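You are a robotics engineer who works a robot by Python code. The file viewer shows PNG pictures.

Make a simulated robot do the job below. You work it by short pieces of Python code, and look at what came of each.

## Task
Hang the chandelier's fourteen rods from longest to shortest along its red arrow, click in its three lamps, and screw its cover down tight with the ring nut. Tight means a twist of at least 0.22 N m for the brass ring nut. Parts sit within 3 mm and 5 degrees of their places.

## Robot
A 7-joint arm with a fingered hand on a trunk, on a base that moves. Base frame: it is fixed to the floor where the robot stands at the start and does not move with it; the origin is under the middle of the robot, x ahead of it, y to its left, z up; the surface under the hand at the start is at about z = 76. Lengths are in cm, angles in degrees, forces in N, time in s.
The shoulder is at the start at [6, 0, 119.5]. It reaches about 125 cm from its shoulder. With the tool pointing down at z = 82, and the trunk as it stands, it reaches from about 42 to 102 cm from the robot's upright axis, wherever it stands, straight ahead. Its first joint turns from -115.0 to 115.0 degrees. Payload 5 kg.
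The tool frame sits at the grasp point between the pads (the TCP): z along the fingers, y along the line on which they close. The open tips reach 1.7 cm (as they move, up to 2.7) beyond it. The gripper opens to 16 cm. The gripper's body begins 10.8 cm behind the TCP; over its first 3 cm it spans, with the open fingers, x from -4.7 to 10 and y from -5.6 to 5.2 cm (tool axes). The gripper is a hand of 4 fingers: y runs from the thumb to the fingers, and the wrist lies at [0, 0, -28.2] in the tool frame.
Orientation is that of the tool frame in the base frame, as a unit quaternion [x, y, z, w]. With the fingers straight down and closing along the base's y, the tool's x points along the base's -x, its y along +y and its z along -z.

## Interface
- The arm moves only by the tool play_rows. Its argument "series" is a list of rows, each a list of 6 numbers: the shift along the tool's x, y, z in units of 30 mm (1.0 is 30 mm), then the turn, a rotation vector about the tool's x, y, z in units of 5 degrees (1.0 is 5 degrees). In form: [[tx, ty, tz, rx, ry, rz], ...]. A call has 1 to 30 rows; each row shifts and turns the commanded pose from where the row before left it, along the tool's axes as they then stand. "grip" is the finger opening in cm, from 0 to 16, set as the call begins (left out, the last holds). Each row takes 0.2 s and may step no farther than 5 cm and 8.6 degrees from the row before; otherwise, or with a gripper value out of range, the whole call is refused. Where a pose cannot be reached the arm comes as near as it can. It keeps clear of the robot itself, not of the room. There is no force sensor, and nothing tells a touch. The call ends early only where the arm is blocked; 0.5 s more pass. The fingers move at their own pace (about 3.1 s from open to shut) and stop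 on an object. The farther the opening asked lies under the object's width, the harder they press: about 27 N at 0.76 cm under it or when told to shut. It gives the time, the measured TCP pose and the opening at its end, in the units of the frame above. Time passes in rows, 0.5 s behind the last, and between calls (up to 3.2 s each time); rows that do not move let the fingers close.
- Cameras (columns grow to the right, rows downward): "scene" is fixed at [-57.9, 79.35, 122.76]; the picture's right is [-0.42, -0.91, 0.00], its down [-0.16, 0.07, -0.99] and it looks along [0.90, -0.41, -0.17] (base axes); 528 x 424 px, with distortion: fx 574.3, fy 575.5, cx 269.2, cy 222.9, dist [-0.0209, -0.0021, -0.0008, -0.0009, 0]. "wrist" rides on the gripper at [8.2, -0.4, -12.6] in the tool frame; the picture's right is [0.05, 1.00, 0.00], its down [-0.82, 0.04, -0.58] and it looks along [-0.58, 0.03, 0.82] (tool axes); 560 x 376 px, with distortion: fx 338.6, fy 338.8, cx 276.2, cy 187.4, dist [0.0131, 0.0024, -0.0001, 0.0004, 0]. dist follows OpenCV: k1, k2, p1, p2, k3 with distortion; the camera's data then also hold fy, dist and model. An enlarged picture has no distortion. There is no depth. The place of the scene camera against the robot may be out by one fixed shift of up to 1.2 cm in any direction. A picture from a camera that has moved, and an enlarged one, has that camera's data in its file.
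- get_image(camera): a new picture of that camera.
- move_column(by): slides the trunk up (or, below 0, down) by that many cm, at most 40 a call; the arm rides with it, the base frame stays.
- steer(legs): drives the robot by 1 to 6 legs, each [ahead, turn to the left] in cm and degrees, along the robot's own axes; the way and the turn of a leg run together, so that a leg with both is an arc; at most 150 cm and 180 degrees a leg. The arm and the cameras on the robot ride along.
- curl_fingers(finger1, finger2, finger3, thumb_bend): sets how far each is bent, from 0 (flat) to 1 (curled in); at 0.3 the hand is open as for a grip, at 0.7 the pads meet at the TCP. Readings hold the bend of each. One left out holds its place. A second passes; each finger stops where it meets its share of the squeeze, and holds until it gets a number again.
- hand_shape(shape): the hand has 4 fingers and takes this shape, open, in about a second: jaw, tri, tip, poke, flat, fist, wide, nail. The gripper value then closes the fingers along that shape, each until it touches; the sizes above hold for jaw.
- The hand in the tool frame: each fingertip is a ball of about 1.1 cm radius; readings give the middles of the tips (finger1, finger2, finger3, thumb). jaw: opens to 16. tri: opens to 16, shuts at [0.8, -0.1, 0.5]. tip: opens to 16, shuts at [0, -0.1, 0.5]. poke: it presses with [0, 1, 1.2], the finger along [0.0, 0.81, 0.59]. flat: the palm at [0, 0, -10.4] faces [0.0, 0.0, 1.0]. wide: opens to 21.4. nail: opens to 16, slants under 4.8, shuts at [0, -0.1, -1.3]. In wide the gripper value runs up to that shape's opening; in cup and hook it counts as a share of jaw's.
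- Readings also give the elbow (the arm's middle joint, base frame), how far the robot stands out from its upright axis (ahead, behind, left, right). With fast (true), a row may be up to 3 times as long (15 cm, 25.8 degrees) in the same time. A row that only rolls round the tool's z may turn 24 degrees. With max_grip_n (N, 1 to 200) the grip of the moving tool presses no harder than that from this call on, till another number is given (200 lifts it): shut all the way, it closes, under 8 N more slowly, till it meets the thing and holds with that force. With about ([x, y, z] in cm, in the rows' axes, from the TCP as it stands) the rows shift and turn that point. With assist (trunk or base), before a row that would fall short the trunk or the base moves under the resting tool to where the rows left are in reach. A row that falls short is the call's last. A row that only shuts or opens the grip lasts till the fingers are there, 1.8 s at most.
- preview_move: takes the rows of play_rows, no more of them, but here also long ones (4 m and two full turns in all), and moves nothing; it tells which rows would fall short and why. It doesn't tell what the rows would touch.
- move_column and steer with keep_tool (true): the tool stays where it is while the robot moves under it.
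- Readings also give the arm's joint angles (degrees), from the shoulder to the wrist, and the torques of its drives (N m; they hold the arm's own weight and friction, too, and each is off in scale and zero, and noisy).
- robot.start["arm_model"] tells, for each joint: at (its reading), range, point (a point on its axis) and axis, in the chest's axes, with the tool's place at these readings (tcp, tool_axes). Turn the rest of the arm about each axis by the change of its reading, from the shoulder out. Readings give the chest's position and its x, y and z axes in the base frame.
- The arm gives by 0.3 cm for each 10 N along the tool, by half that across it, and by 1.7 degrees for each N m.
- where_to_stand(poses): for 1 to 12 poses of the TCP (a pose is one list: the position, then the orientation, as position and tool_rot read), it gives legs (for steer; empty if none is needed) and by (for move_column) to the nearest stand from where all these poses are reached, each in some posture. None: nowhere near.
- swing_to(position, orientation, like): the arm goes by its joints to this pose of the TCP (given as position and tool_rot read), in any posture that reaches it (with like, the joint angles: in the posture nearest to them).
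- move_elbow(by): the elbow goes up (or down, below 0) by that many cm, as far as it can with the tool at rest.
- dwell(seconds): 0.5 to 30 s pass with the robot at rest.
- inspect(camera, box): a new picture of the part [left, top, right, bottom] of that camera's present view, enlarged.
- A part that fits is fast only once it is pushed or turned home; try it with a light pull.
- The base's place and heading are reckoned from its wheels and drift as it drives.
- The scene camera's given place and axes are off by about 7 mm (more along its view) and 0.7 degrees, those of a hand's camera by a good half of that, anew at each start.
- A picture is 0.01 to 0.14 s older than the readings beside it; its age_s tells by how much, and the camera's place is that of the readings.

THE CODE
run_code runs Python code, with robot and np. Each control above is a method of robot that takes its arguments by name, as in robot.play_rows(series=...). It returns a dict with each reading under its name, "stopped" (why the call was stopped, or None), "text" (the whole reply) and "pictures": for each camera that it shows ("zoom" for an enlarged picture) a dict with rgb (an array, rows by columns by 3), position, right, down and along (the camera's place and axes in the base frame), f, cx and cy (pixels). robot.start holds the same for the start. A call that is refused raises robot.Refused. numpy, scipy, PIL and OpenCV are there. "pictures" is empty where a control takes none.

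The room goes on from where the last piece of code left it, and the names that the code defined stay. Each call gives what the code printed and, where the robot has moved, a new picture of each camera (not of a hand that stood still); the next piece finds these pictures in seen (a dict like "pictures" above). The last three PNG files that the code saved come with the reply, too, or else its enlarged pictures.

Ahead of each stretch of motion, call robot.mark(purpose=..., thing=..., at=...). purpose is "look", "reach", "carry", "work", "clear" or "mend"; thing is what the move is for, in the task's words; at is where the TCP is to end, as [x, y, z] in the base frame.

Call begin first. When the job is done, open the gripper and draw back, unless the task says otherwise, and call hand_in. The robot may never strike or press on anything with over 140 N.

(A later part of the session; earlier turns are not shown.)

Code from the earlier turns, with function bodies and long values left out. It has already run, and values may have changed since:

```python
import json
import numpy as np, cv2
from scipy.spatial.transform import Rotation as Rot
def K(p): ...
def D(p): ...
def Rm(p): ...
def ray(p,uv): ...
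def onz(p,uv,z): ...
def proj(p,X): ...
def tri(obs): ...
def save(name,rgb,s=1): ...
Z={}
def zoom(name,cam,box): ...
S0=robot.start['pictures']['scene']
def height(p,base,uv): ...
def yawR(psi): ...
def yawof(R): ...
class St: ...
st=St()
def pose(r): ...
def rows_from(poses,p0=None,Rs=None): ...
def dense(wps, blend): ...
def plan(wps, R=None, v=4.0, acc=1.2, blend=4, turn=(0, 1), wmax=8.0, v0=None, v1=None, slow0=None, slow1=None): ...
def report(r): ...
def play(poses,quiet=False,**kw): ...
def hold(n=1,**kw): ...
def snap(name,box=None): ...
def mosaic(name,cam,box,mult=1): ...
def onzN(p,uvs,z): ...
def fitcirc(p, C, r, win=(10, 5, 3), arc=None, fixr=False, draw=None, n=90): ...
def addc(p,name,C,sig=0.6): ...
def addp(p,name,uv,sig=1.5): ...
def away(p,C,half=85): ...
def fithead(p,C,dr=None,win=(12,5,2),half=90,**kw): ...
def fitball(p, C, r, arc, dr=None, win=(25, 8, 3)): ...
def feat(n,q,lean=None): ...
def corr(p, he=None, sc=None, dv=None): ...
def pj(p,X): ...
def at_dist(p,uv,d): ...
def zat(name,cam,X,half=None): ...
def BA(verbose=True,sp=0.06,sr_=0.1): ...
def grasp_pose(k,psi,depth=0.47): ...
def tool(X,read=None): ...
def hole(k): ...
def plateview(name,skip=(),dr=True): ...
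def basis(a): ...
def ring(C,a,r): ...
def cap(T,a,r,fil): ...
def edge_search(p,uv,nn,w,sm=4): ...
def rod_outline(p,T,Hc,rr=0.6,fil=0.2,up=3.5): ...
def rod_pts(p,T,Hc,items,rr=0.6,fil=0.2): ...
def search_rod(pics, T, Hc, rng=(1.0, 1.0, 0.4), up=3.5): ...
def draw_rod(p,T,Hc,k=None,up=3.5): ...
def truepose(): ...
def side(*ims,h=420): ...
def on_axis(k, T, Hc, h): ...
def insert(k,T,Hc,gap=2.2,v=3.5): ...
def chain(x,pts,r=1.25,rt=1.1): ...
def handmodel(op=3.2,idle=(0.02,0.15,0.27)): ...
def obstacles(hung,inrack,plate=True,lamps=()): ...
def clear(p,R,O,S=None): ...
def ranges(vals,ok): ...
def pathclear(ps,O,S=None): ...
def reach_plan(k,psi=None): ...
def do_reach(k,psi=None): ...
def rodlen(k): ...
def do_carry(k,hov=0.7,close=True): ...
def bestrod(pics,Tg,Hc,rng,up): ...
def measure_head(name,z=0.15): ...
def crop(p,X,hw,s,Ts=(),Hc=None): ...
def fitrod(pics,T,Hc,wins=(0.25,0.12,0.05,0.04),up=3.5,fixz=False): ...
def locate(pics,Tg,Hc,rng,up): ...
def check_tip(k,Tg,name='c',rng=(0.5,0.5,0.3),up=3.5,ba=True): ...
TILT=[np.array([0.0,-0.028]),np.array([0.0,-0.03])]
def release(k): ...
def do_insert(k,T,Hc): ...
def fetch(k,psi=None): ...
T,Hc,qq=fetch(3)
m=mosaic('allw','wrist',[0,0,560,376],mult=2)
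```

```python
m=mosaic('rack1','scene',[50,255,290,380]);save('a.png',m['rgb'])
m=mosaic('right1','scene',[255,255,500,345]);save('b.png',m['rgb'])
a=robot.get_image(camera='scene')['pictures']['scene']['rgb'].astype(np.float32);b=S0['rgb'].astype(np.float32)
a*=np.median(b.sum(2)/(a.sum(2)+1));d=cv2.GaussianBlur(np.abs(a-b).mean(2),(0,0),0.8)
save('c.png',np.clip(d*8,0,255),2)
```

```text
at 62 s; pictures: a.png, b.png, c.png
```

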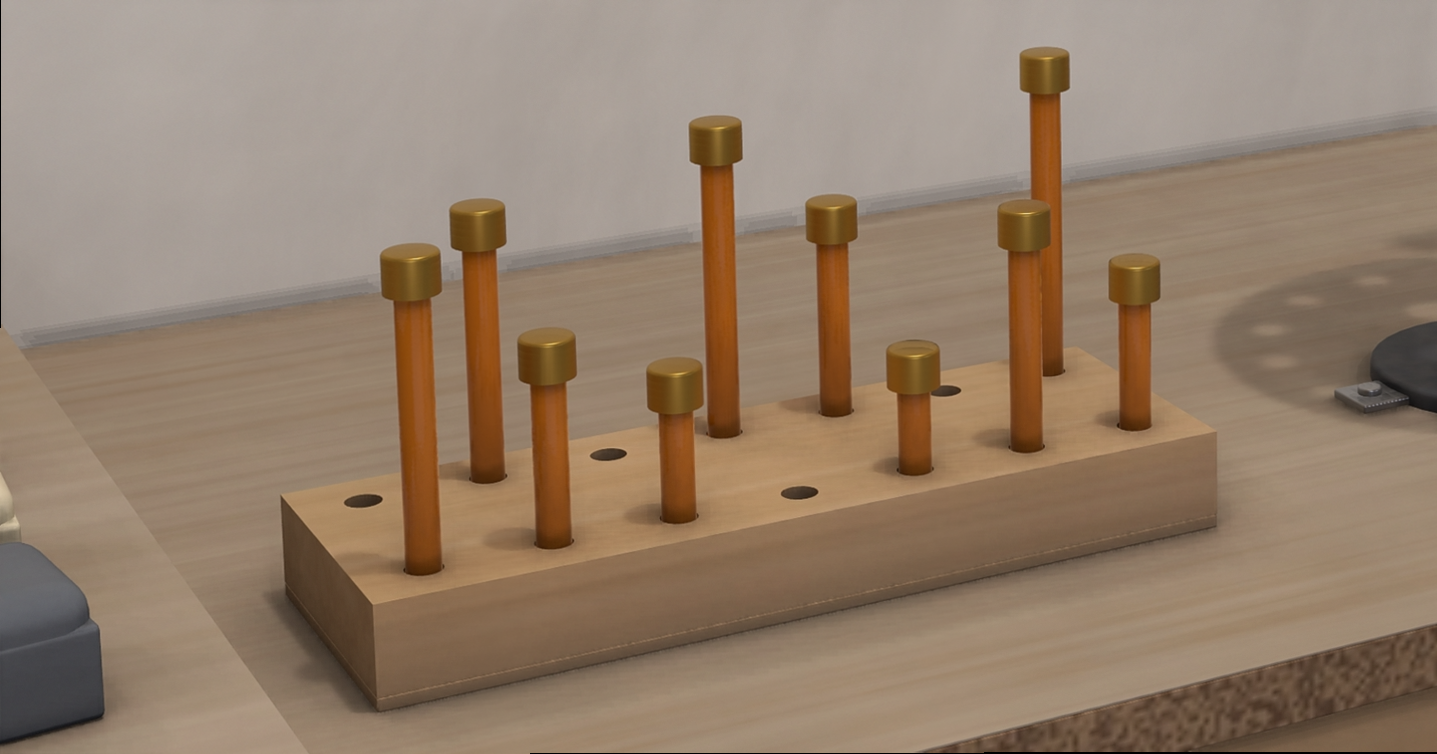

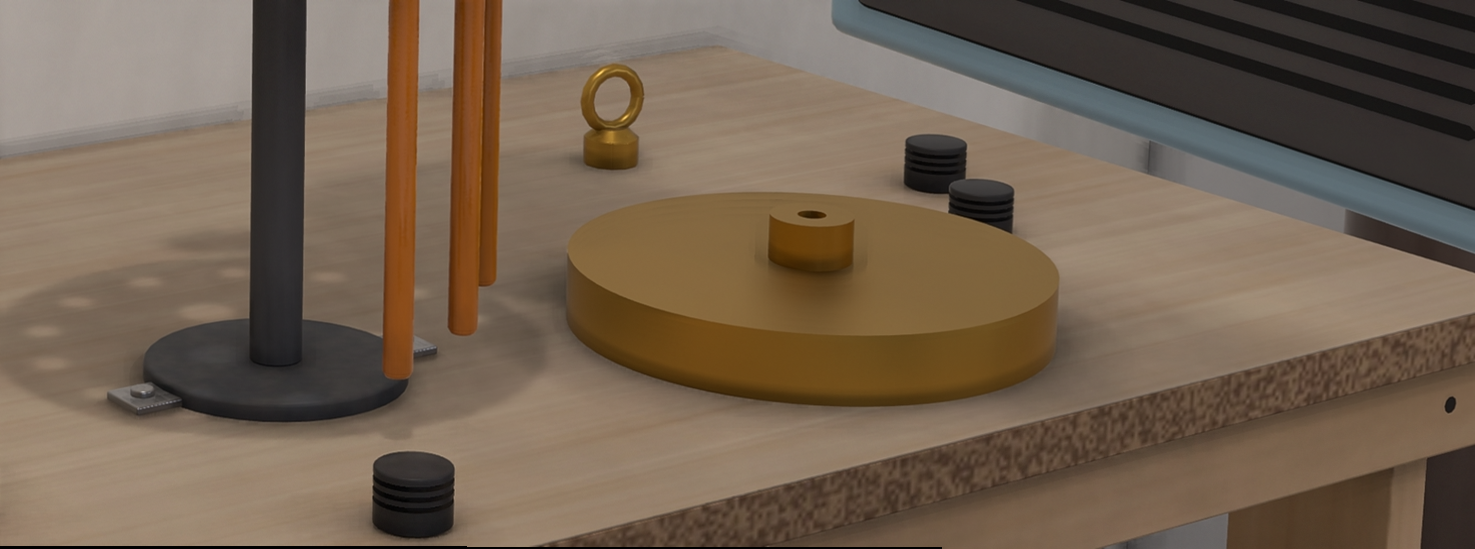

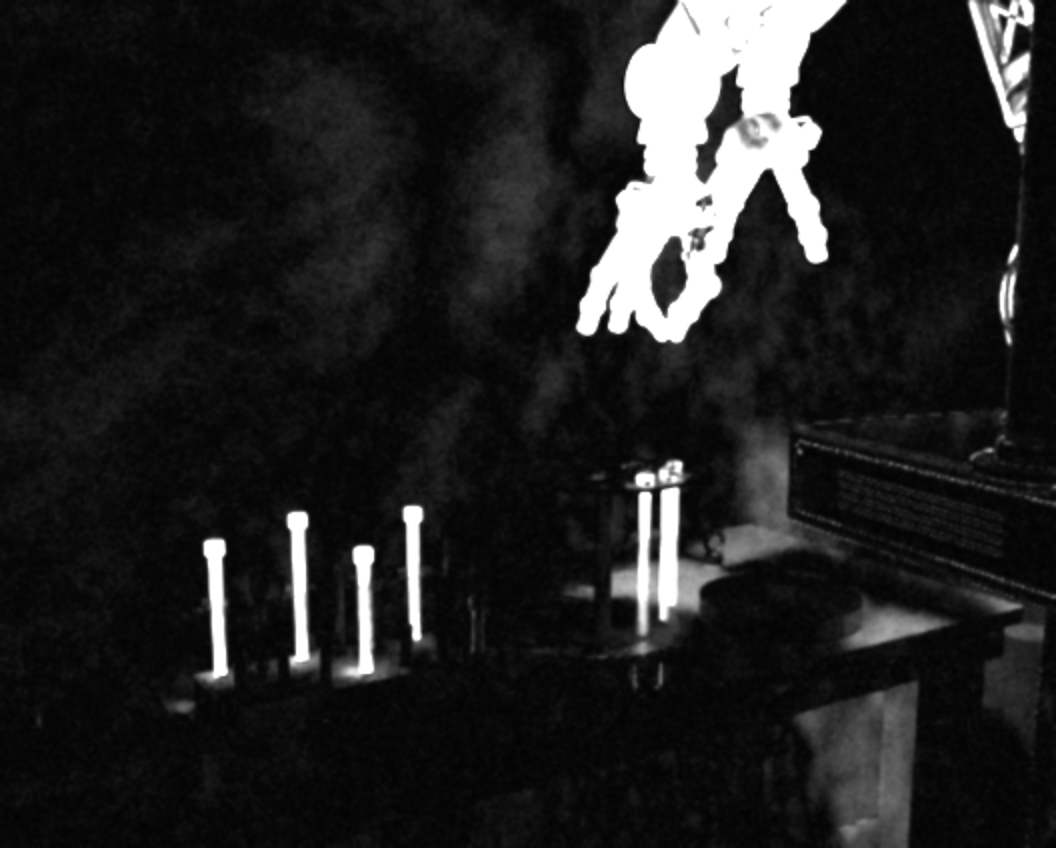

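```python
TILT=TILT[:3]
robot.mark(purpose='mend',thing='fallen rod 4: look for it on the floor',at=[29,48,106])
ps=plan([[45,32,112],[29,48,106]],yawR(-90),blend=10)
print(robot.preview_move(series=rows_from(ps))['text'])
r=play(ps,grip=9)
m=mosaic('allw','wrist',[0,0,560,376],mult=2);save('a.png',m['rgb'],0.9)
```

```text
every row is in reach
fingertips at the last pose, as now bent (base frame): [[38.7, 50.9, 105.6], [29.6, 47.9, 105.4], [38.4, 44.9, 105.5], [27.9, 47.9, 105.6]]
t 65.6 pos [ 29.09  47.92 105.96] err [ 0.09 -0.08 -0.04] roterr [ 0.   -0.16  0.32] yaw -89.7 grip 9.0 stopped None
at 66 s; pictures: scene, wrist, a.png
```

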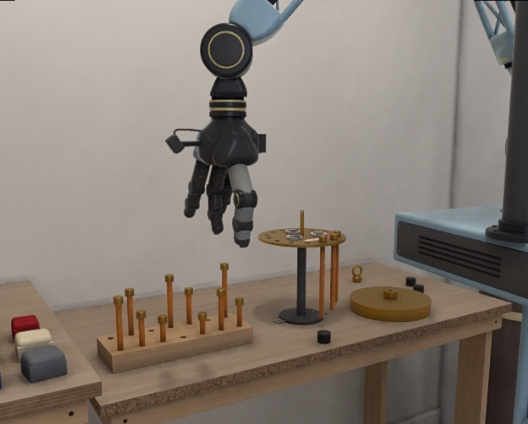

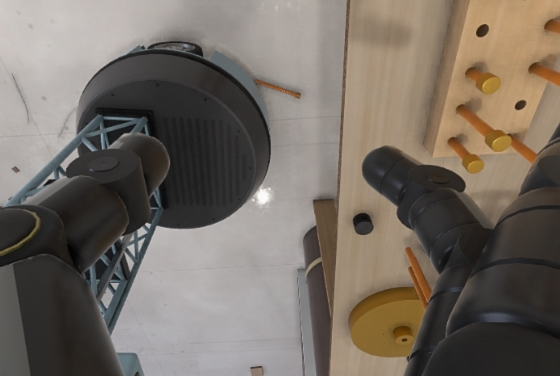

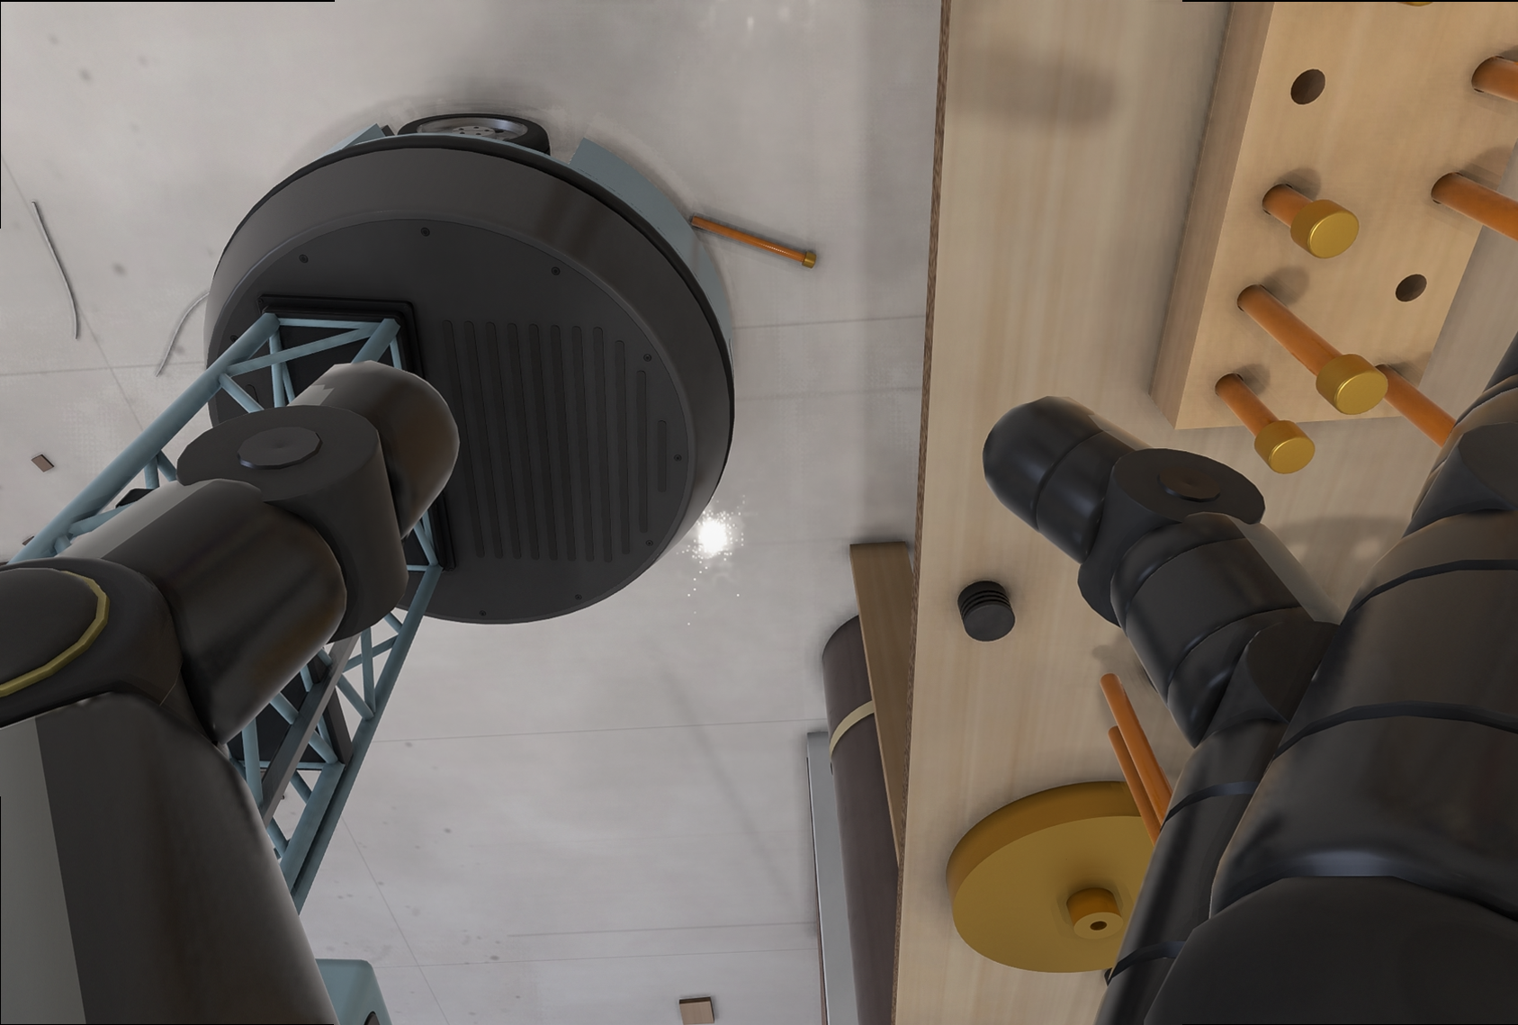

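```python
m=Z['allw'];cm=corr(m)
P_=lambda u,v,z: onz(cm,(u/0.9,v/0.9),z)
print('tip',P_(693,220,0.6),'head',P_(810,260,0.95))
print('table edge',P_(947,10,76),P_(920,540,76),P_(897,1000,76))
print('leg foot',P_(851,545,0),P_(906,543,0))
print('base rim',[P_(u,v,zz) for u,v,zz in((734,400,15),(640,200,15),(430,135,15),(205,330,15),(500,623,25))])
print('skirt',P_(580,139,3),P_(690,222,3),P_(725,290,3))
f=mosaic('fl','wrist',[245,68,310,110]);save('a.png',f['rgb'],2)
print(st.last['text'])
print(proj(S0,[[0,0,100],[20,0,100],[20,20,100],[6,0,119.5],[6,0,109.5]]))
a=robot.inspect(camera='scene',box=[330,0,528,424])
```

```text
tip [25.   17.43  0.6 ] head [40.44 13.08  0.95]
table edge [37.85 51.45 76.  ] [41.2  24.22 76.  ] [ 47.72 -28.51  76.  ]
leg foot [ 51.63 -34.34   0.  ] [ 60.49 -33.5    0.  ]
base rim [array([31.16, -0.5 , 15.  ]), array([19.58, 24.08, 15.  ]), array([-2.65, 29.77, 15.  ]), array([-32.84,   5.77,  15.  ]), array([  0.76, -30.94,  25.  ])]
skirt [11.43 27.2   3.  ] [24.71 17.94  3.  ] [29.46  9.21  3.  ]
time_s: 65.6
position: [29.09, 47.92, 105.96]
tool_rot: [0.705, 0.709, 0.001, 0.001]
grip_width: 9.0
shape: tip
bend: [0.02, 0.47, 0.01, 0.48]
fingertips: [[3.06, 12.3, -1.26], [-0.07, 5.49, 0.74], [-2.95, 12.44, -1.57], [-0.02, -5.74, 0.39]]
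joint angles: [-59.2, 17.7, 6.0, 120.8, -3.0, 41.5, 66.9]
joint torques: [0.32, -27.0, 0.19, -15.66, 0.61, -0.1, 0.24]
elbow: [15.33, 16.68, 165.69]
joints allow a turn about the tool's z of: [110.0, -290.0]
trunk travel left (down, up): [-55.0, 44.0]
robot x, y, heading: [-0.04, 0.23, -0.1]
stands out: [43.0, 31.0, 58.5, 35.0]
chest position: [-0.01, -0.0, 119.53]
chest axes: [[1.0, 0.0, 0.0], [0.0, 1.0, -0.0002], [0.0, 0.0002, 1.0]]
[[579.26 273.28]
 [483.19 248.26]
 [395.26 258.81]
 [556.81 144.73]
 [551.61 207.38]]
at 66 s; pictures: a.png
```

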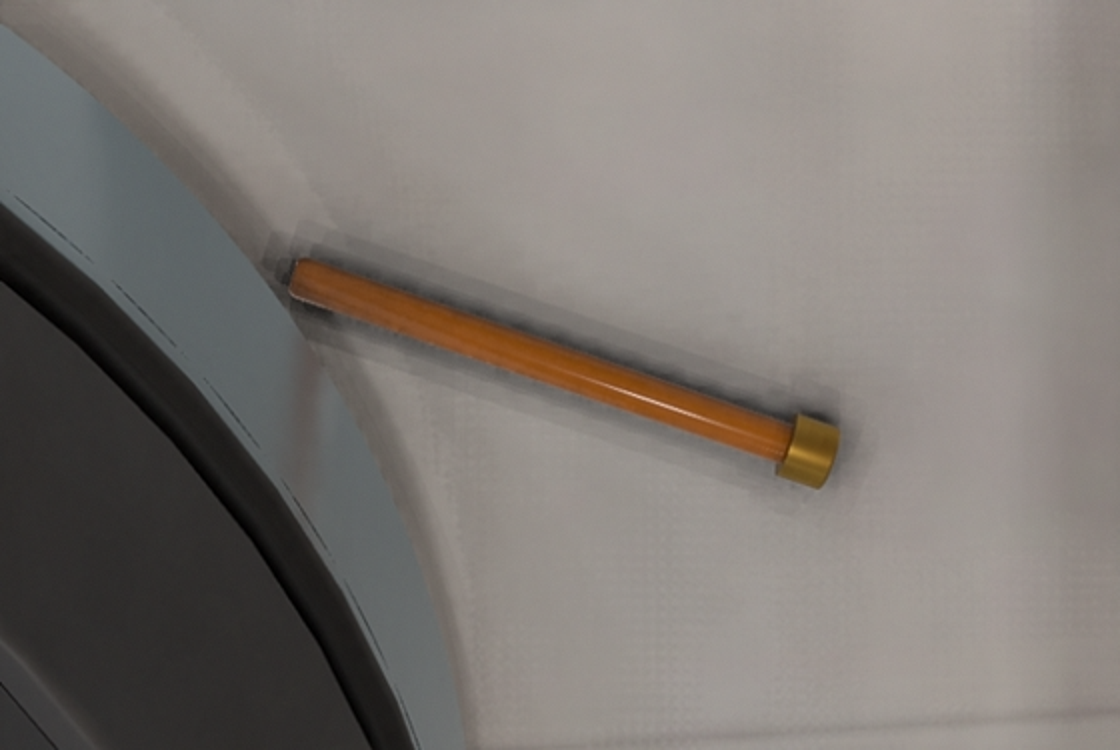

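```python
print('floor seen',[onz(cm,(5,v),0)[:2] for v in (5,150,300,450,560)])
cf=corr(f);Tf=onz(cf,(293/2,279/2),0.6);Hf=onz(cf,(833/2,456/2),0.95);print(Tf,Hf,np.linalg.norm(Hf-Tf))
az=np.degrees(np.arctan2(*(Hf-Tf)[[1,0]]));psiF=az-180;print(az,psiF)
q_=yawR(psiF).as_quat().tolist()
print(robot.where_to_stand(poses=[[38,13.7,1.0]+q_,[38,13.7,15]+q_])['text'])
gs=Z['gs'];dr=cv2.resize(gs['rgb'],None,fx=2,fy=2,interpolation=cv2.INTER_CUBIC);save('a.png',dr[250:700,250:800],2)
```

```text
floor seen [array([-52.99,  37.51]), array([-58.72,  23.17]), array([-65.67,   5.78]), array([-73.94, -14.93]), array([-81.09, -32.82])]
[24.97 17.3   0.6 ] [41.12 12.97  0.95] 16.729218945784606
-14.98641293702386 -194.98641293702386
legs: [[0.0, -90.0], [7.5, 0.0], [0.0, 90.0]]
by: -30.0
at 66 s; pictures: scene, wrist, a.png
```

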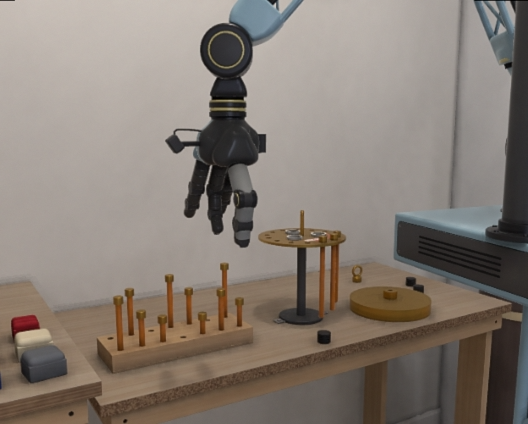

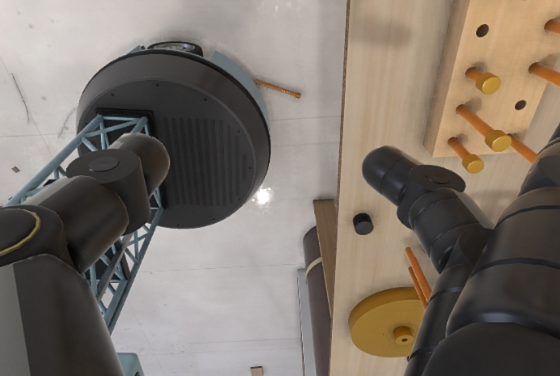

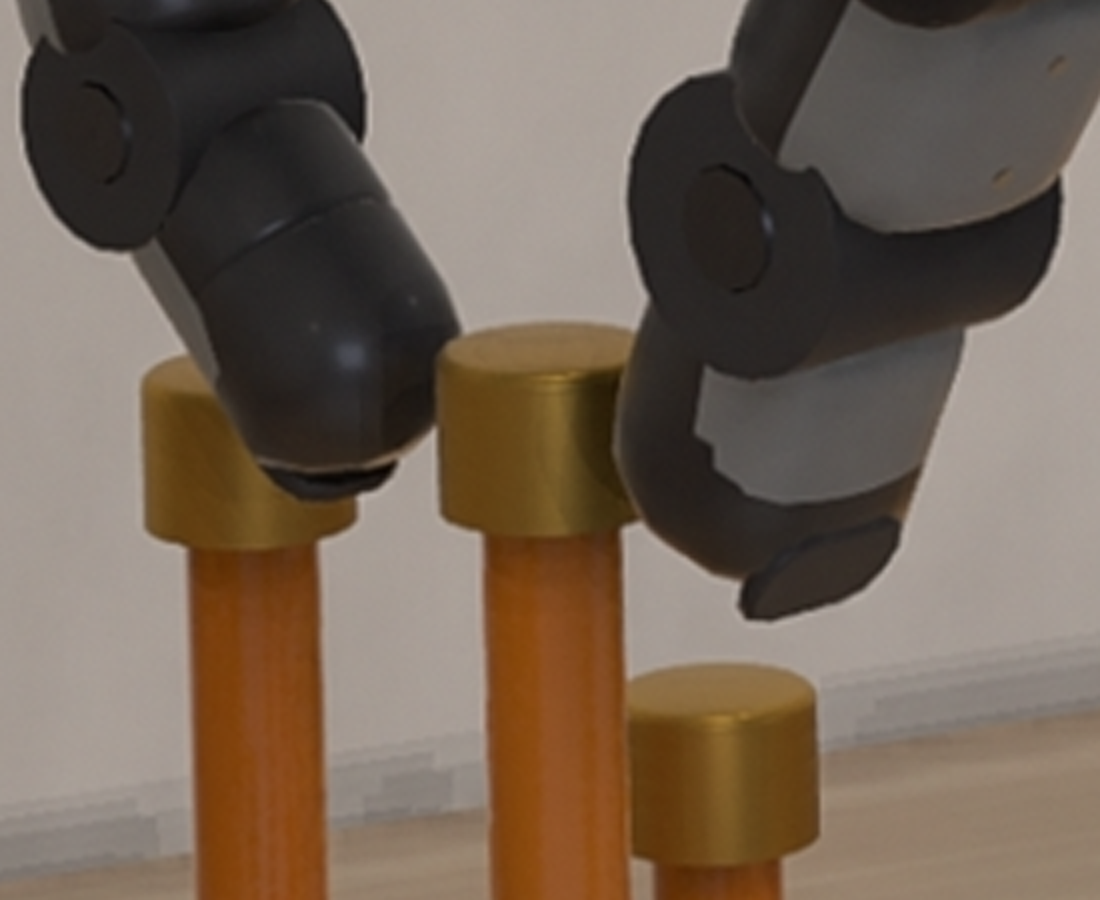

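```python
def resync(r):
    p0,R0_=pose(st.last);p1,R1=pose(r)
    dyaw=np.radians(r['robot x, y, heading'][2]-st.last['robot x, y, heading'][2]);dR=Rot.from_rotvec([0,0,dyaw])
    st.p=p1-dR.apply(p0-st.p);st.R=dR*st.R;st.last=r;st.log.append((st.p.copy(),st.R,pose(r)));report(r);print(r['robot x, y, heading'],r['chest position'],r['elbow'])
robot.mark(purpose='mend',thing='fallen rod 4: make room to reach the floor',at=[-6,48,66])
r=robot.steer(legs=[[-35,0]]);resync(r)
assert not r['stopped']
r=robot.move_column(by=-40);resync(r);print(r['text'])
```

```text
t 68.1 pos [ -6.7   47.52 106.03] err [ 0.09 -0.08 -0.04] roterr [ 0.16 -0.   -0.2 ] yaw -90.4 grip 9.0 stopped None
[-36.13, -0.08, -0.3] [-35.92, -0.1, 119.5] [-20.25, 16.52, 165.85]
t 73.5 pos [-6.74 47.61 66.04] err [ 0.09 -0.08 -0.04] roterr [ 0.16 -0.   -0.2 ] yaw -90.4 grip 9.0 stopped None
[-36.09, -0.08, -0.3] [-35.9, -0.18, 79.59] [-20.22, 16.33, 125.86]
time_s: 73.5
position: [-6.74, 47.61, 66.04]
tool_rot: [0.71, 0.705, 0.001, -0.001]
grip_width: 9.0
shape: tip
bend: [0.02, 0.47, 0.01, 0.48]
fingertips: [[3.06, 12.3, -1.26], [-0.07, 5.49, 0.74], [-2.95, 12.44, -1.57], [-0.02, -5.74, 0.39]]
joint angles: [-59.1, 17.7, 6.1, 120.8, -2.7, 41.6, 67.1]
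joint torques: [0.15, -27.16, -0.58, -15.91, 0.74, -0.03, 0.16]
elbow: [-20.22, 16.33, 125.86]
trunk travel left (down, up): [-15.0, 84.0]
robot x, y, heading: [-36.09, -0.08, -0.3]
stands out: [42.9, 31.0, 58.5, 35.0]
chest position: [-35.9, -0.18, 79.59]
chest axes: [[1.0, -0.0041, 0.0], [0.0041, 1.0, -0.0003], [0.0, 0.0003, 1.0]]
at 73 s; pictures: scene, wrist
```

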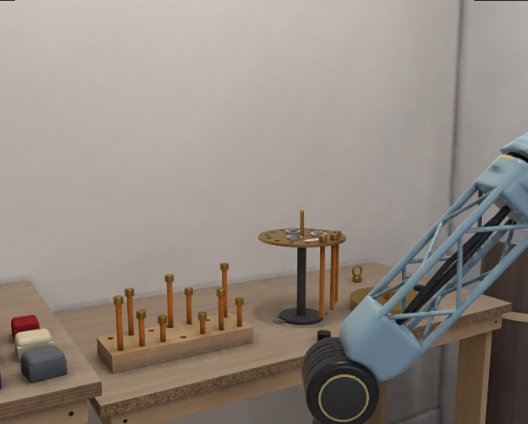

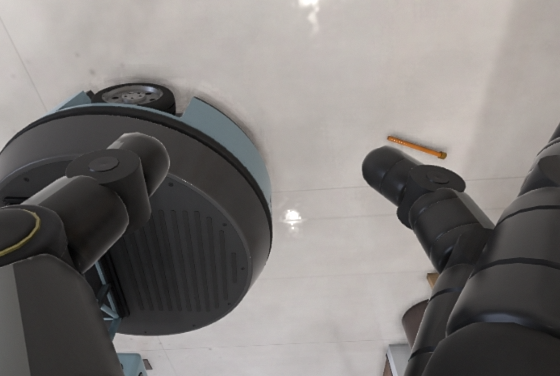

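```python
f=mosaic('fl2','wrist',[380,120,455,170]);cf=corr(f);save('b.png',f['rgb'])
robot.mark(purpose='mend',thing='fallen rod 4: pick it off the floor',at=[38.3,13.7,1.0])
r=robot.hand_shape(shape='nail');st.last=r;print(r['fingertips'],r['bend'])
u=(Tf-Hf)/np.linalg.norm(Tf-Hf);gp=Hf+u*3.0
ps=plan([[14,27,26],[gp[0],gp[1],9]],yawR(psiF),blend=20,turn=(0,0.85))
print(len(ps),robot.preview_move(series=rows_from(ps[:30]))['text'])
r=play(ps,grip=2.9);print(r['text'])
w=mosaic('fw','wrist',[150,20,400,260],mult=1.5);save('a.png',w['rgb'])
```

```text
[[3.06, 12.3, -1.26], [0.05, 9.06, 0.6], [-2.95, 12.44, -1.57], [-0.02, -9.0, 0.45]] [0.02, 0.3, 0.01, 0.31]
24 would fall short: row 10, 21, 22, 23, 24 (row 10: the arm would meet the robot's body; short by 3.8 cm and 7.0 degrees; another posture of the arm reaches the last pose; with assist the robot looks for a place from which the rows are in reach)
fingertips at the last pose, as now bent (base frame): [[37.9, 0.9, 10.2], [35.8, 4.7, 8.3], [32.1, 2.2, 10.4], [40.6, 22.2, 8.5]]
t 76.7 pos [ 5.15 35.87 43.3 ] err [-33.08  22.12  34.3 ] roterr [ 0.02  0.12 64.02] yaw -131.0 grip 4.34 stopped None
time_s: 76.7
position: [5.15, 35.87, 43.3]
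tool_rot: [0.91, 0.415, -0.001, 0.0]
grip_width: 4.34
shape: nail
bend: [0.03, 0.67, 0.01, 0.94]
fingertips: [[3.1, 12.18, -1.2], [0.03, 2.6, -1.15], [-2.95, 12.44, -1.57], [0.04, -3.59, -1.09]]
joint angles: [-57.5, 40.5, -13.0, 126.7, 32.3, 15.9, 56.9]
joint torques: [-0.47, -35.1, -2.69, -9.24, 0.72, -0.03, 0.16]
elbow: [-9.6, 29.17, 115.01]
out of reach, approached as far as the arm can: row 9 (row 9: the arm would meet the robot's body; short by 1.0 cm and 2.0 degrees)
joints allow a turn about the tool's z of: [150.0, 0.0]
trunk travel left (down, up): [-15.0, 84.0]
robot x, y, heading: [-36.09, -0.08, -0.3]
stands out: [53.8, 31.0, 45.3, 35.0]
chest position: [-35.9, -0.18, 79.58]
chest axes: [[1.0, -0.0041, -0.0001], [0.0041, 1.0, -0.0004], [0.0001, 0.0004, 1.0]]
at 77 s; pictures: scene, wrist, b.png, a.png
```

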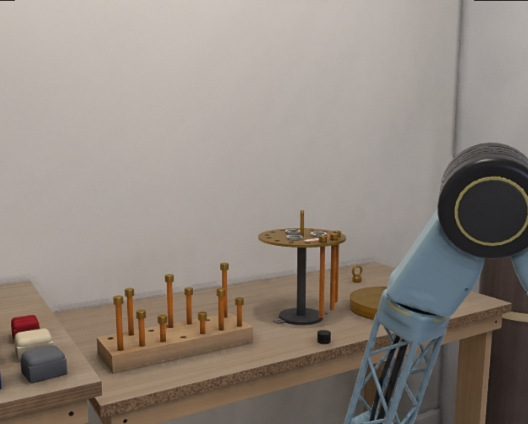

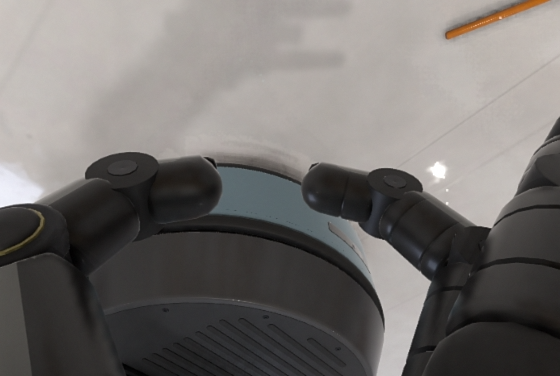

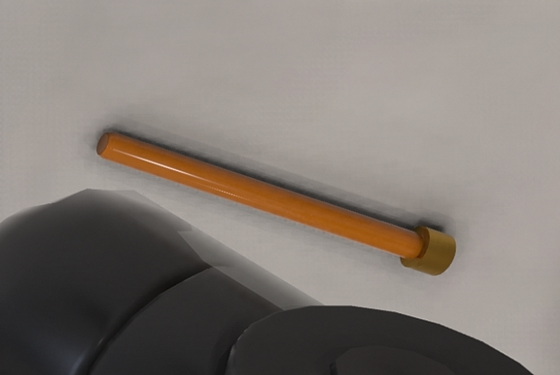

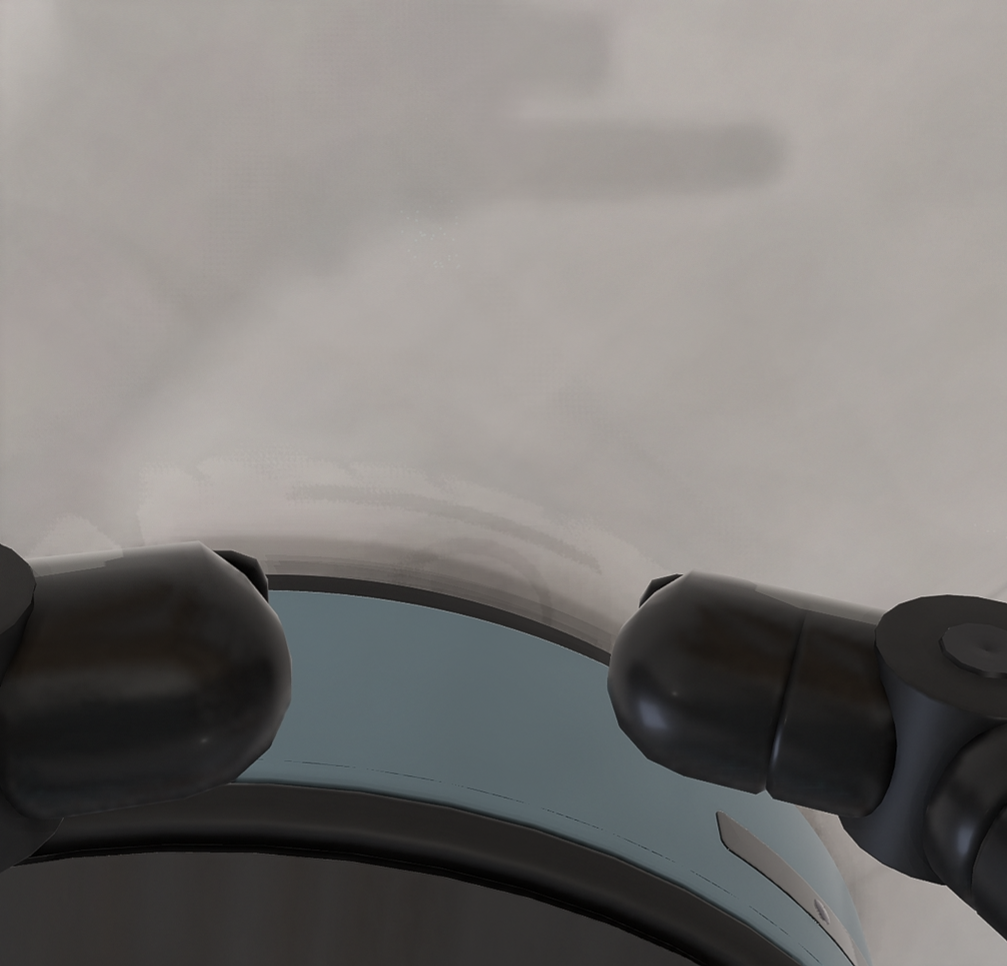

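```python
import re
def cmdpose():
    # the commanded pose, from previews (nothing moves)
    def ftp(rows):
        t=robot.preview_move(series=rows)['text'];return np.array(json.loads(re.search(r'base frame\): (\[\[.*\]\])',t).group(1)))
    f0=ftp([[0]*6]);A=np.array([(ftp([[40*(i==0),40*(i==1),40*(i==2),0,0,0]])-f0).mean(0)/120 for i in range(3)]).T
    R=Rot.from_matrix(A);return (f0-R.apply(np.array(st.last['fingertips']))).mean(0),R
cp,cR=cmdpose();print(cp,yawof(cR),pose(st.last)[0],yawof(pose(st.last)[1]))
st.p,st.R=cp,cR
def pv(ps):
    rows=rows_from(ps)
    if len(rows)>30:
        idx=sorted(set(np.linspace(0,len(ps)-1,30).astype(int)));rows=rows_from([ps[i] for i in idx])
    return robot.preview_move(series=rows)['text'].split('\n')[0]
def play(poses,quiet=False,force=False,**kw):
    if not force:
        t=pv(poses)
        if not t.startswith('every row'): raise RuntimeError(t)
    for i in range(0,len(poses),30):
        ch=poses[i:i+30];r=robot.play_rows(series=rows_from(ch),**kw)
        st.p,st.R=np.array(ch[-1][0]),ch[-1][1];st.last=r;st.log.append((st.p.copy(),st.R,pose(r)))
        if r['stopped'] or 'out of reach' in r['text']:
            print(r['text']);st.p,st.R=cmdpose();raise RuntimeError('stopped')
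    if not quiet: report(r)
    return r
for via in ([25,26,34],[28,24,30],[22,30,38]):
  for zf in (9,12):
    ps=plan([via,[gp[0],gp[1],zf]],yawR(psiF),blend=15,turn=(0,0.85));print(via,zf,len(ps),pv(ps))
```

```text
[ 5.17 35.63 43.28] [-130.91   -0.01    0.12] [ 5.15 35.87 43.3 ] [-130.97    0.1    -0.05]
[25, 26, 34] 9 17 would fall short: row 13, 14, 15, 16, 17 (row 13: the arm would meet the robot's body; short by 0.8 cm and 1.0 degrees; another posture of the arm reaches the last pose; with assist the robot looks for a place from which the rows are in reach)
[25, 26, 34] 12 16 would fall short: row 13, 14, 15, 16 (row 13: the arm would meet the robot's body; short by 2.8 cm and 1.0 degrees; another posture of the arm reaches the last pose; with assist the robot looks for a place from which the rows are in reach)
[28, 24, 30] 9 17 would fall short: row 13, 14, 15, 16, 17 (row 13: the arm would meet the robot's body; short by 0.8 cm and 1.0 degrees; another posture of the arm reaches the last pose; with assist the robot looks for a place from which the rows are in reach)
[28, 24, 30] 12 16 would fall short: row 13, 14, 15, 16 (row 13: the arm would meet the robot's body; short by 2.8 cm and 1.0 degrees; another posture of the arm reaches the last pose; with assist the robot looks for a place from which the rows are in reach)
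[22, 30, 38] 9 17 would fall short: row 13, 14, 15, 16, 17 (row 13: the arm would meet the robot's body; short by 0.5 cm and 0.0 degrees; another posture of the arm reaches the last pose; with assist the robot looks for a place from which the rows are in reach)
[22, 30, 38] 12 16 would fall short: row 13, 14, 15, 16 (row 13: the arm would meet the robot's body; short by 2.0 cm and 1.0 degrees; another posture of the arm reaches the last pose; with assist the robot looks for a place from which the rows are in reach)
at 77 s; pictures: scene, wrist
```

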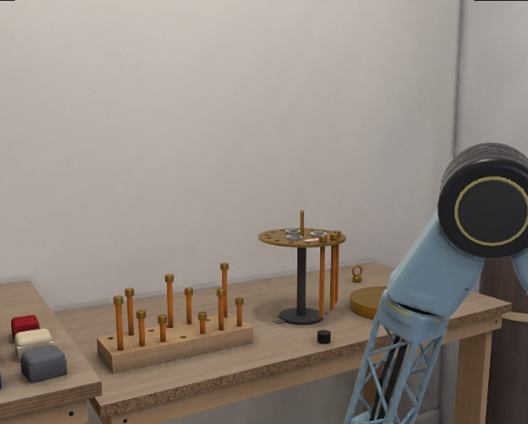

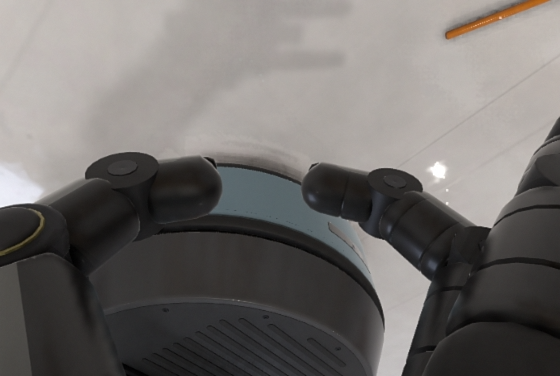

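```python
def short(t): return 'ok' if t.startswith('every') else re.sub(r'; another.*|; with assist.*','',t.replace('would fall short: ',''))[-95:]
for psi in (-131,-165,psiF):
  for dz in (0,8,15):
    ps=plan([[25,26,34+dz*0.6],[gp[0],gp[1],9+dz],[gp[0],gp[1],0.3+dz]],yawR(psi),blend=15,turn=(0,0.7));print(round(psi),dz,len(ps),short(pv(ps)))
print(robot.where_to_stand(poses=[[gp[0],gp[1],0.3]+q_,[gp[0],gp[1],12]+q_])['text'])
```

```text
-131 0 19 5, 16, 17, 18, 19 (row 13: the arm would meet the robot's body; short by 1.0 cm and 0.0 degrees
-131 8 18 4, 15, 16, 17, 18 (row 14: the arm would meet the robot's body; short by 3.6 cm and 0.0 degrees
-131 15 17 ow 14, 15, 16, 17 (row 14: the arm would meet the robot's body; short by 3.8 cm and 0.0 degrees
-165 0 19 5, 16, 17, 18, 19 (row 13: the arm would meet the robot's body; short by 0.7 cm and 0.0 degrees
-165 8 18 4, 15, 16, 17, 18 (row 14: the arm would meet the robot's body; short by 3.7 cm and 0.0 degrees
-165 15 17 ow 14, 15, 16, 17 (row 14: the arm would meet the robot's body; short by 3.7 cm and 0.0 degrees
-195 0 19 5, 16, 17, 18, 19 (row 13: the arm would meet the robot's body; short by 0.6 cm and 0.0 degrees
-195 8 18 4, 15, 16, 17, 18 (row 14: the arm would meet the robot's body; short by 3.8 cm and 0.0 degrees
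-195 15 17 3, 14, 15, 16, 17 (row 13: the arm would meet the robot's body; short by 1.0 cm and 0.0 degrees
legs: [[7.5, 0.0]]
by: -10.0
at 77 s; pictures: scene, wrist
```

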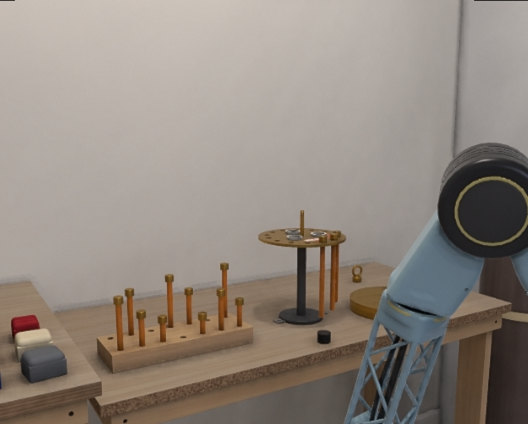

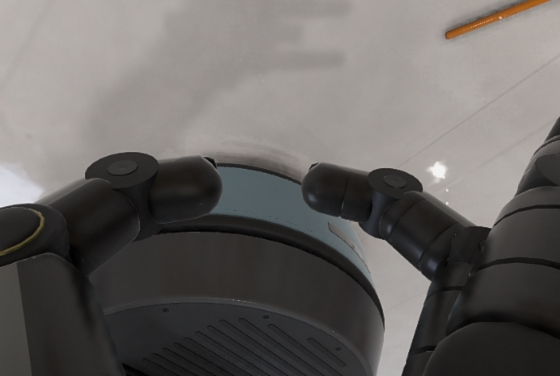

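```python
def lowest(xy,psi=psiF,z0=32):
    ps=[(np.array([20,28,42.]),yawR(-150)),(np.array([xy[0],xy[1],z0+5.]),yawR(psi))]+[(np.array([xy[0],xy[1],z]),yawR(psi)) for z in np.arange(z0,z0-54,-2.)]
    t=pv(ps)
    if t.startswith('every'): return 'all'
    k=int(re.search(r'\(row (\d+)',t).group(1));return (k,ps[k-1][0][2],re.search(r'\(row \d+: ([^;]*)',t).group(1))
for dx in (0,-5,-10,-15,-20,5): print(dx,lowest((gp[0]+dx,gp[1])))
for y in (25,35): print('y',y,lowest((gp[0]-8,y)))
```

```text
0 (2, np.float64(37.0), "the arm would meet the robot's body")
-5 (9, np.float64(20.0), "the arm would meet the robot's body")
-10 (13, np.float64(12.0), "the arm would meet the robot's body")
-15 (15, np.float64(8.0), "the arm would meet the robot's body")
-20 (17, np.float64(4.0), "the arm would meet the robot's body")
5 (2, np.float64(37.0), "the arm would meet the robot's body")
y 25 (15, np.float64(8.0), "the arm would meet the robot's body")
y 35 (17, np.float64(4.0), "the arm would meet the robot's body")
at 77 s; pictures: scene, wrist
```

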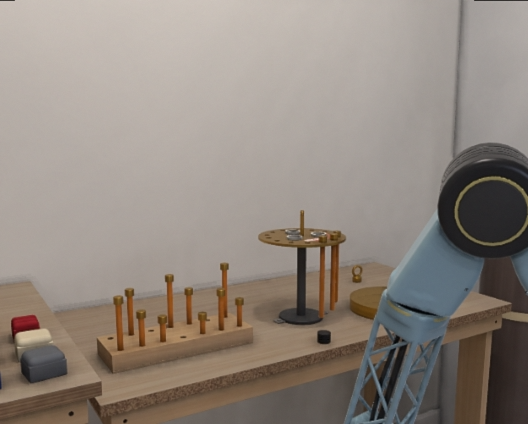

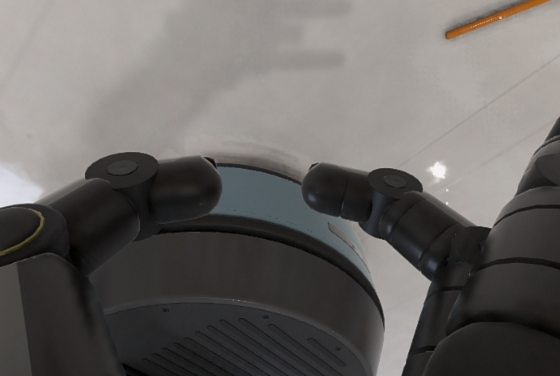

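```python
bx=np.array([-36.0,-0.1])
for fw,turn in ((0,15),(0,20),(0,25),(0,30),(5,20)):
    v=Rot.from_euler('z',turn,degrees=True).apply(np.r_[gp[:2]-bx-[fw,0],0])[:2]+bx
    print(fw,turn,v,lowest(v,psiF+turn))
```

```text
0 15 [32.11 32.49] (16, np.float64(6.0), "the arm would meet the robot's body")
0 20 [29.01 38.3 ] (17, np.float64(4.0), "the arm would meet the robot's body")
0 25 [25.42 43.82] (18, np.float64(2.0), "the arm would meet the robot's body")
0 30 [21.36 49.01] (18, np.float64(2.0), "the arm would meet the robot's body")
5 20 [24.31 36.59] (19, np.float64(0.0), "the arm would meet the robot's body")
at 77 s; pictures: scene, wrist
```

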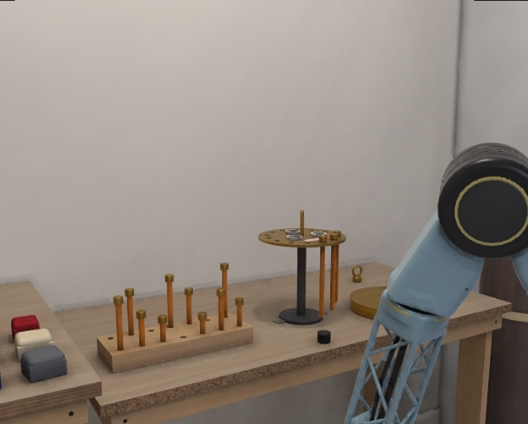

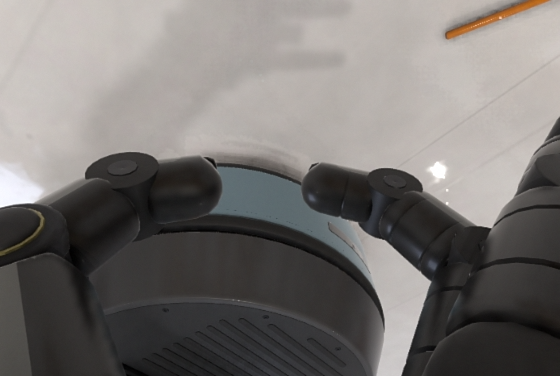

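```python
def resync(r):
    st.last=r;st.p,st.R=cmdpose();st.log.append((st.p.copy(),st.R,pose(r)));report(r);print(r['robot x, y, heading'],r['chest position'],r['elbow'])
robot.mark(purpose='mend',thing='fallen rod 4: pick it off the floor',at=[38.2,13.7,1.0])
r=robot.steer(legs=[[0,-15]]);resync(r);assert not r['stopped']
r=robot.move_column(by=-14);resync(r)
ps=plan([[31,17,19],[gp[0],gp[1],8]],yawR(psiF),blend=10,turn=(0,0.9))
print(len(ps),pv(ps+[(np.array([gp[0],gp[1],-1.]),yawR(psiF))]))
r=play(ps,grip=2.9);print(r['text'])
w=mosaic('fw','wrist',[150,0,400,376],mult=2);save('a.png',w['rgb'])
```

```text
t 78.5 pos [12.81 24.46 43.28] err [ 0.03  0.16 -0.02] roterr [-0.05 -0.11 -0.07] yaw -145.4 grip 2.95 stopped None
[-35.82, -0.39, -15.0] [-35.89, -0.14, 79.64] [-3.35, 21.71, 114.69]
t 80.8 pos [12.84 24.41 29.26] err [ 0.04  0.1  -0.03] roterr [-0.04 -0.11  0.08] yaw -145.3 grip 2.95 stopped None
[-35.81, -0.39, -14.9] [-35.8, -0.28, 65.57] [-3.09, 21.59, 100.77]
12 every row is in reach
t 83.7 pos [38.21 13.71  7.93] err [-0.02 -0.04 -0.07] roterr [-0.34  0.04  0.05] yaw 165.1 grip 2.95 stopped None
time_s: 83.7
position: [38.21, 13.71, 7.93]
tool_rot: [0.992, -0.13, 0.0, 0.003]
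grip_width: 2.95
shape: nail
bend: [0.02, 0.68, 0.01, 0.53]
fingertips: [[2.99, 12.28, -1.26], [0.01, 2.57, -1.08], [-2.95, 12.44, -1.57], [-0.01, -2.68, -1.42]]
joint angles: [-57.4, 83.8, -44.2, 86.2, 77.2, 45.2, 69.3]
joint torques: [0.16, -46.23, -12.84, -8.18, 0.49, 0.17, 0.04]
elbow: [8.61, 30.0, 67.83]
joints allow a turn about the tool's z of: [100.0, -10.0]
trunk travel left (down, up): [-1.1, 97.9]
robot x, y, heading: [-35.82, -0.39, -14.9]
stands out: [78.8, 31.0, 49.4, 35.0]
chest position: [-35.78, -0.27, 65.59]
chest axes: [[0.9671, -0.2545, -0.0003], [0.2545, 0.9671, -0.0004], [0.0004, 0.0004, 1.0]]
at 84 s; pictures: scene, wrist, a.png
```

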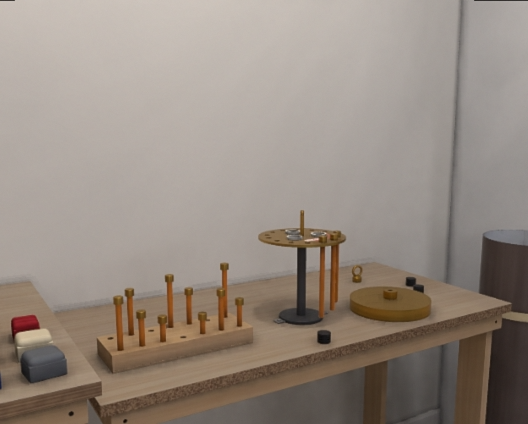

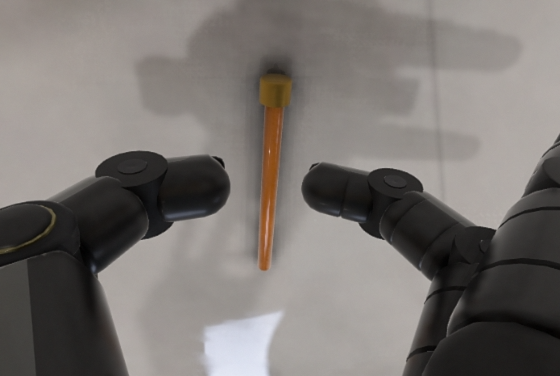

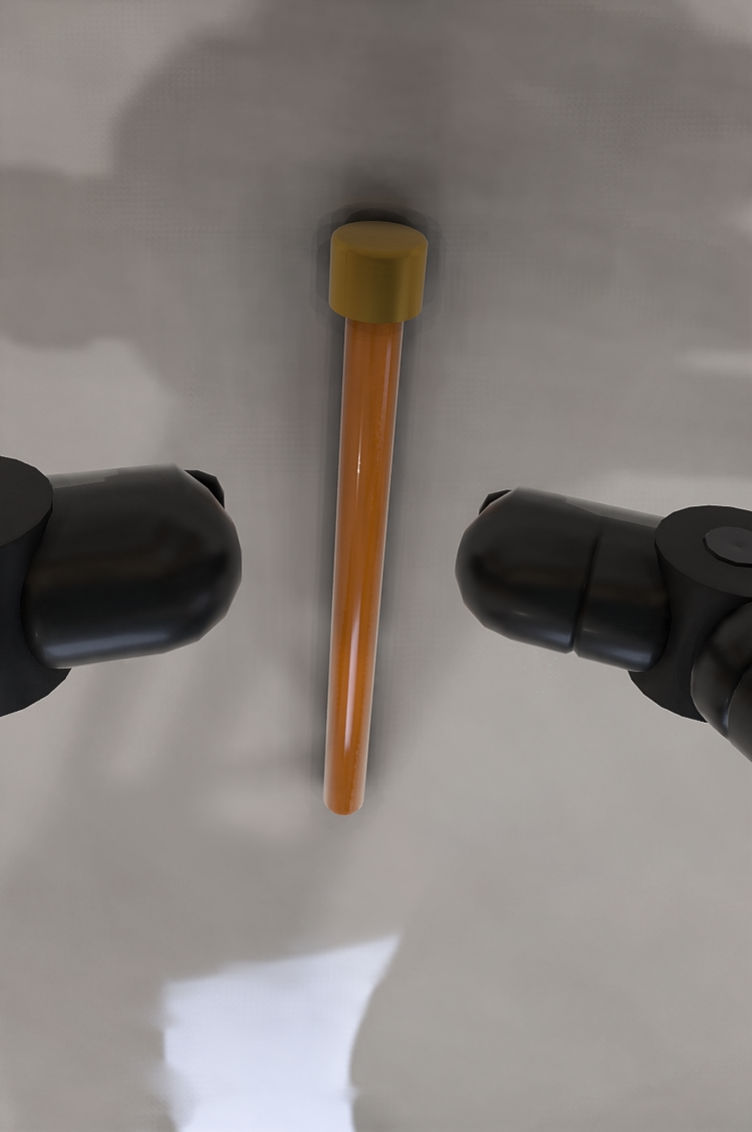

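```python
w=mosaic('fw2','wrist',[225,60,315,280]);cw=corr(w);w3=corr(Z['fw'])
Hf=onz(w3,(379.5,238),0.95);Tf=onz(w3,(344,803),0.6);print(Hf,Tf,np.linalg.norm(Hf-Tf))
# refine both ends by their outlines
Tf2,q1=fitrod([cw],Tf,Hf,wins=(0.3,0.1,0.05),up=12,fixz=True);print(Tf2,q1,np.linalg.norm(Hf-Tf2))
dr=draw_rod(cw,Tf2,Hf,up=12);a=(Hf-Tf2)/np.linalg.norm(Hf-Tf2)
for h in (0.1,1.35):
    for q in pj(cw,ring(Hf-a*h,a,0.95))[::3]: cv2.circle(dr,(int(q[0]),int(q[1])),1,(0,255,255),-1)
save('a.png',dr);print(tool(Hf),tool(Tf2),np.degrees(np.arctan2(a[1],a[0])))
```

```text
[40.01 12.83  0.95] [24.06 17.3   0.6 ] 16.567384716257468
[24.13 17.3   0.6 ] 0.9622641509433962 16.49617260277887
[1.96 0.34 6.98] [-14.53   0.11   7.32] -15.731219060580434
at 84 s; pictures: a.png
```

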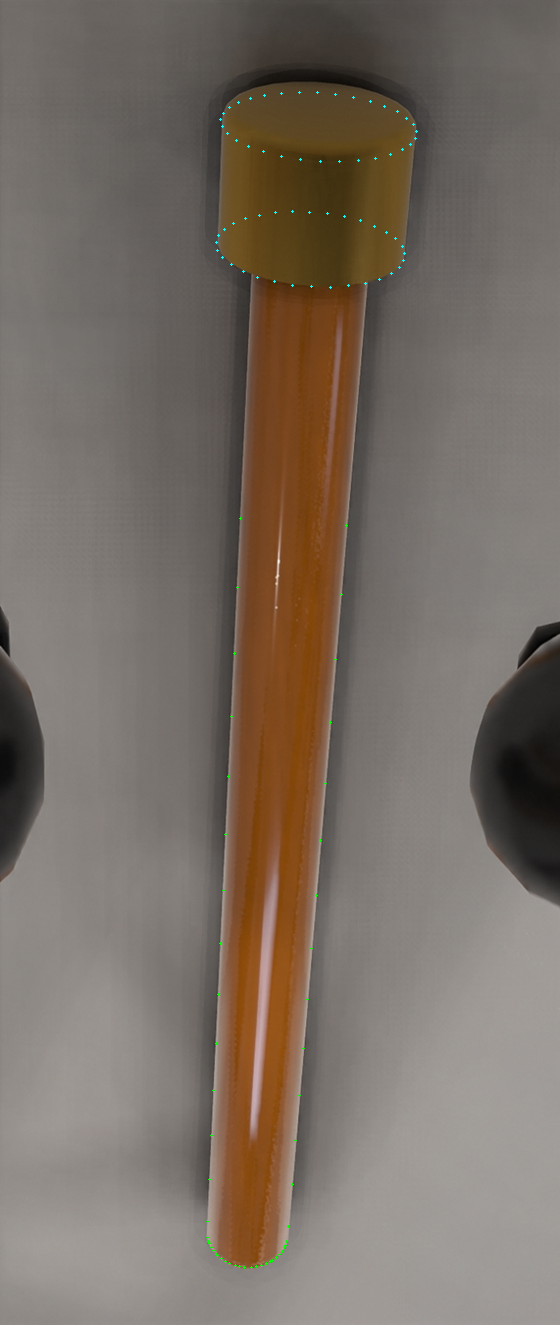

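```python
Hf=Hf+a*0.08;u=(Tf2-Hf)/np.linalg.norm(Tf2-Hf);gp=Hf+u*2.7;psiF=-195.6;R=yawR(psiF)
g=np.array([gp[0],gp[1],0.22])-R.apply([0,-0.08,0])-(pose(st.last)[0]-st.p)*[1,1,0]
r=play(plan([g+[0,0,3],g],R,v=2.5,blend=2,slow1=(1.2,0.45)));print(r['fingertips'],r['bend'],r['joint torques'])
w=mosaic('fw3','wrist',[180,110,370,250]);save('a.png',w['rgb'])
```

```text
t 85.6 pos [37.66 13.43  0.31] err [ 0.18 -0.07  0.09] roterr [-0.23  0.03  0.09] yaw 164.5 grip 2.95 stopped None
[[2.99, 12.28, -1.26], [0.01, 2.57, -1.08], [-2.95, 12.44, -1.57], [-0.01, -2.68, -1.42]] [0.02, 0.68, 0.01, 0.53] [-0.01, -44.25, -12.62, -7.48, 0.4, 0.05, 0.36]
at 86 s; pictures: scene, wrist, a.png
```

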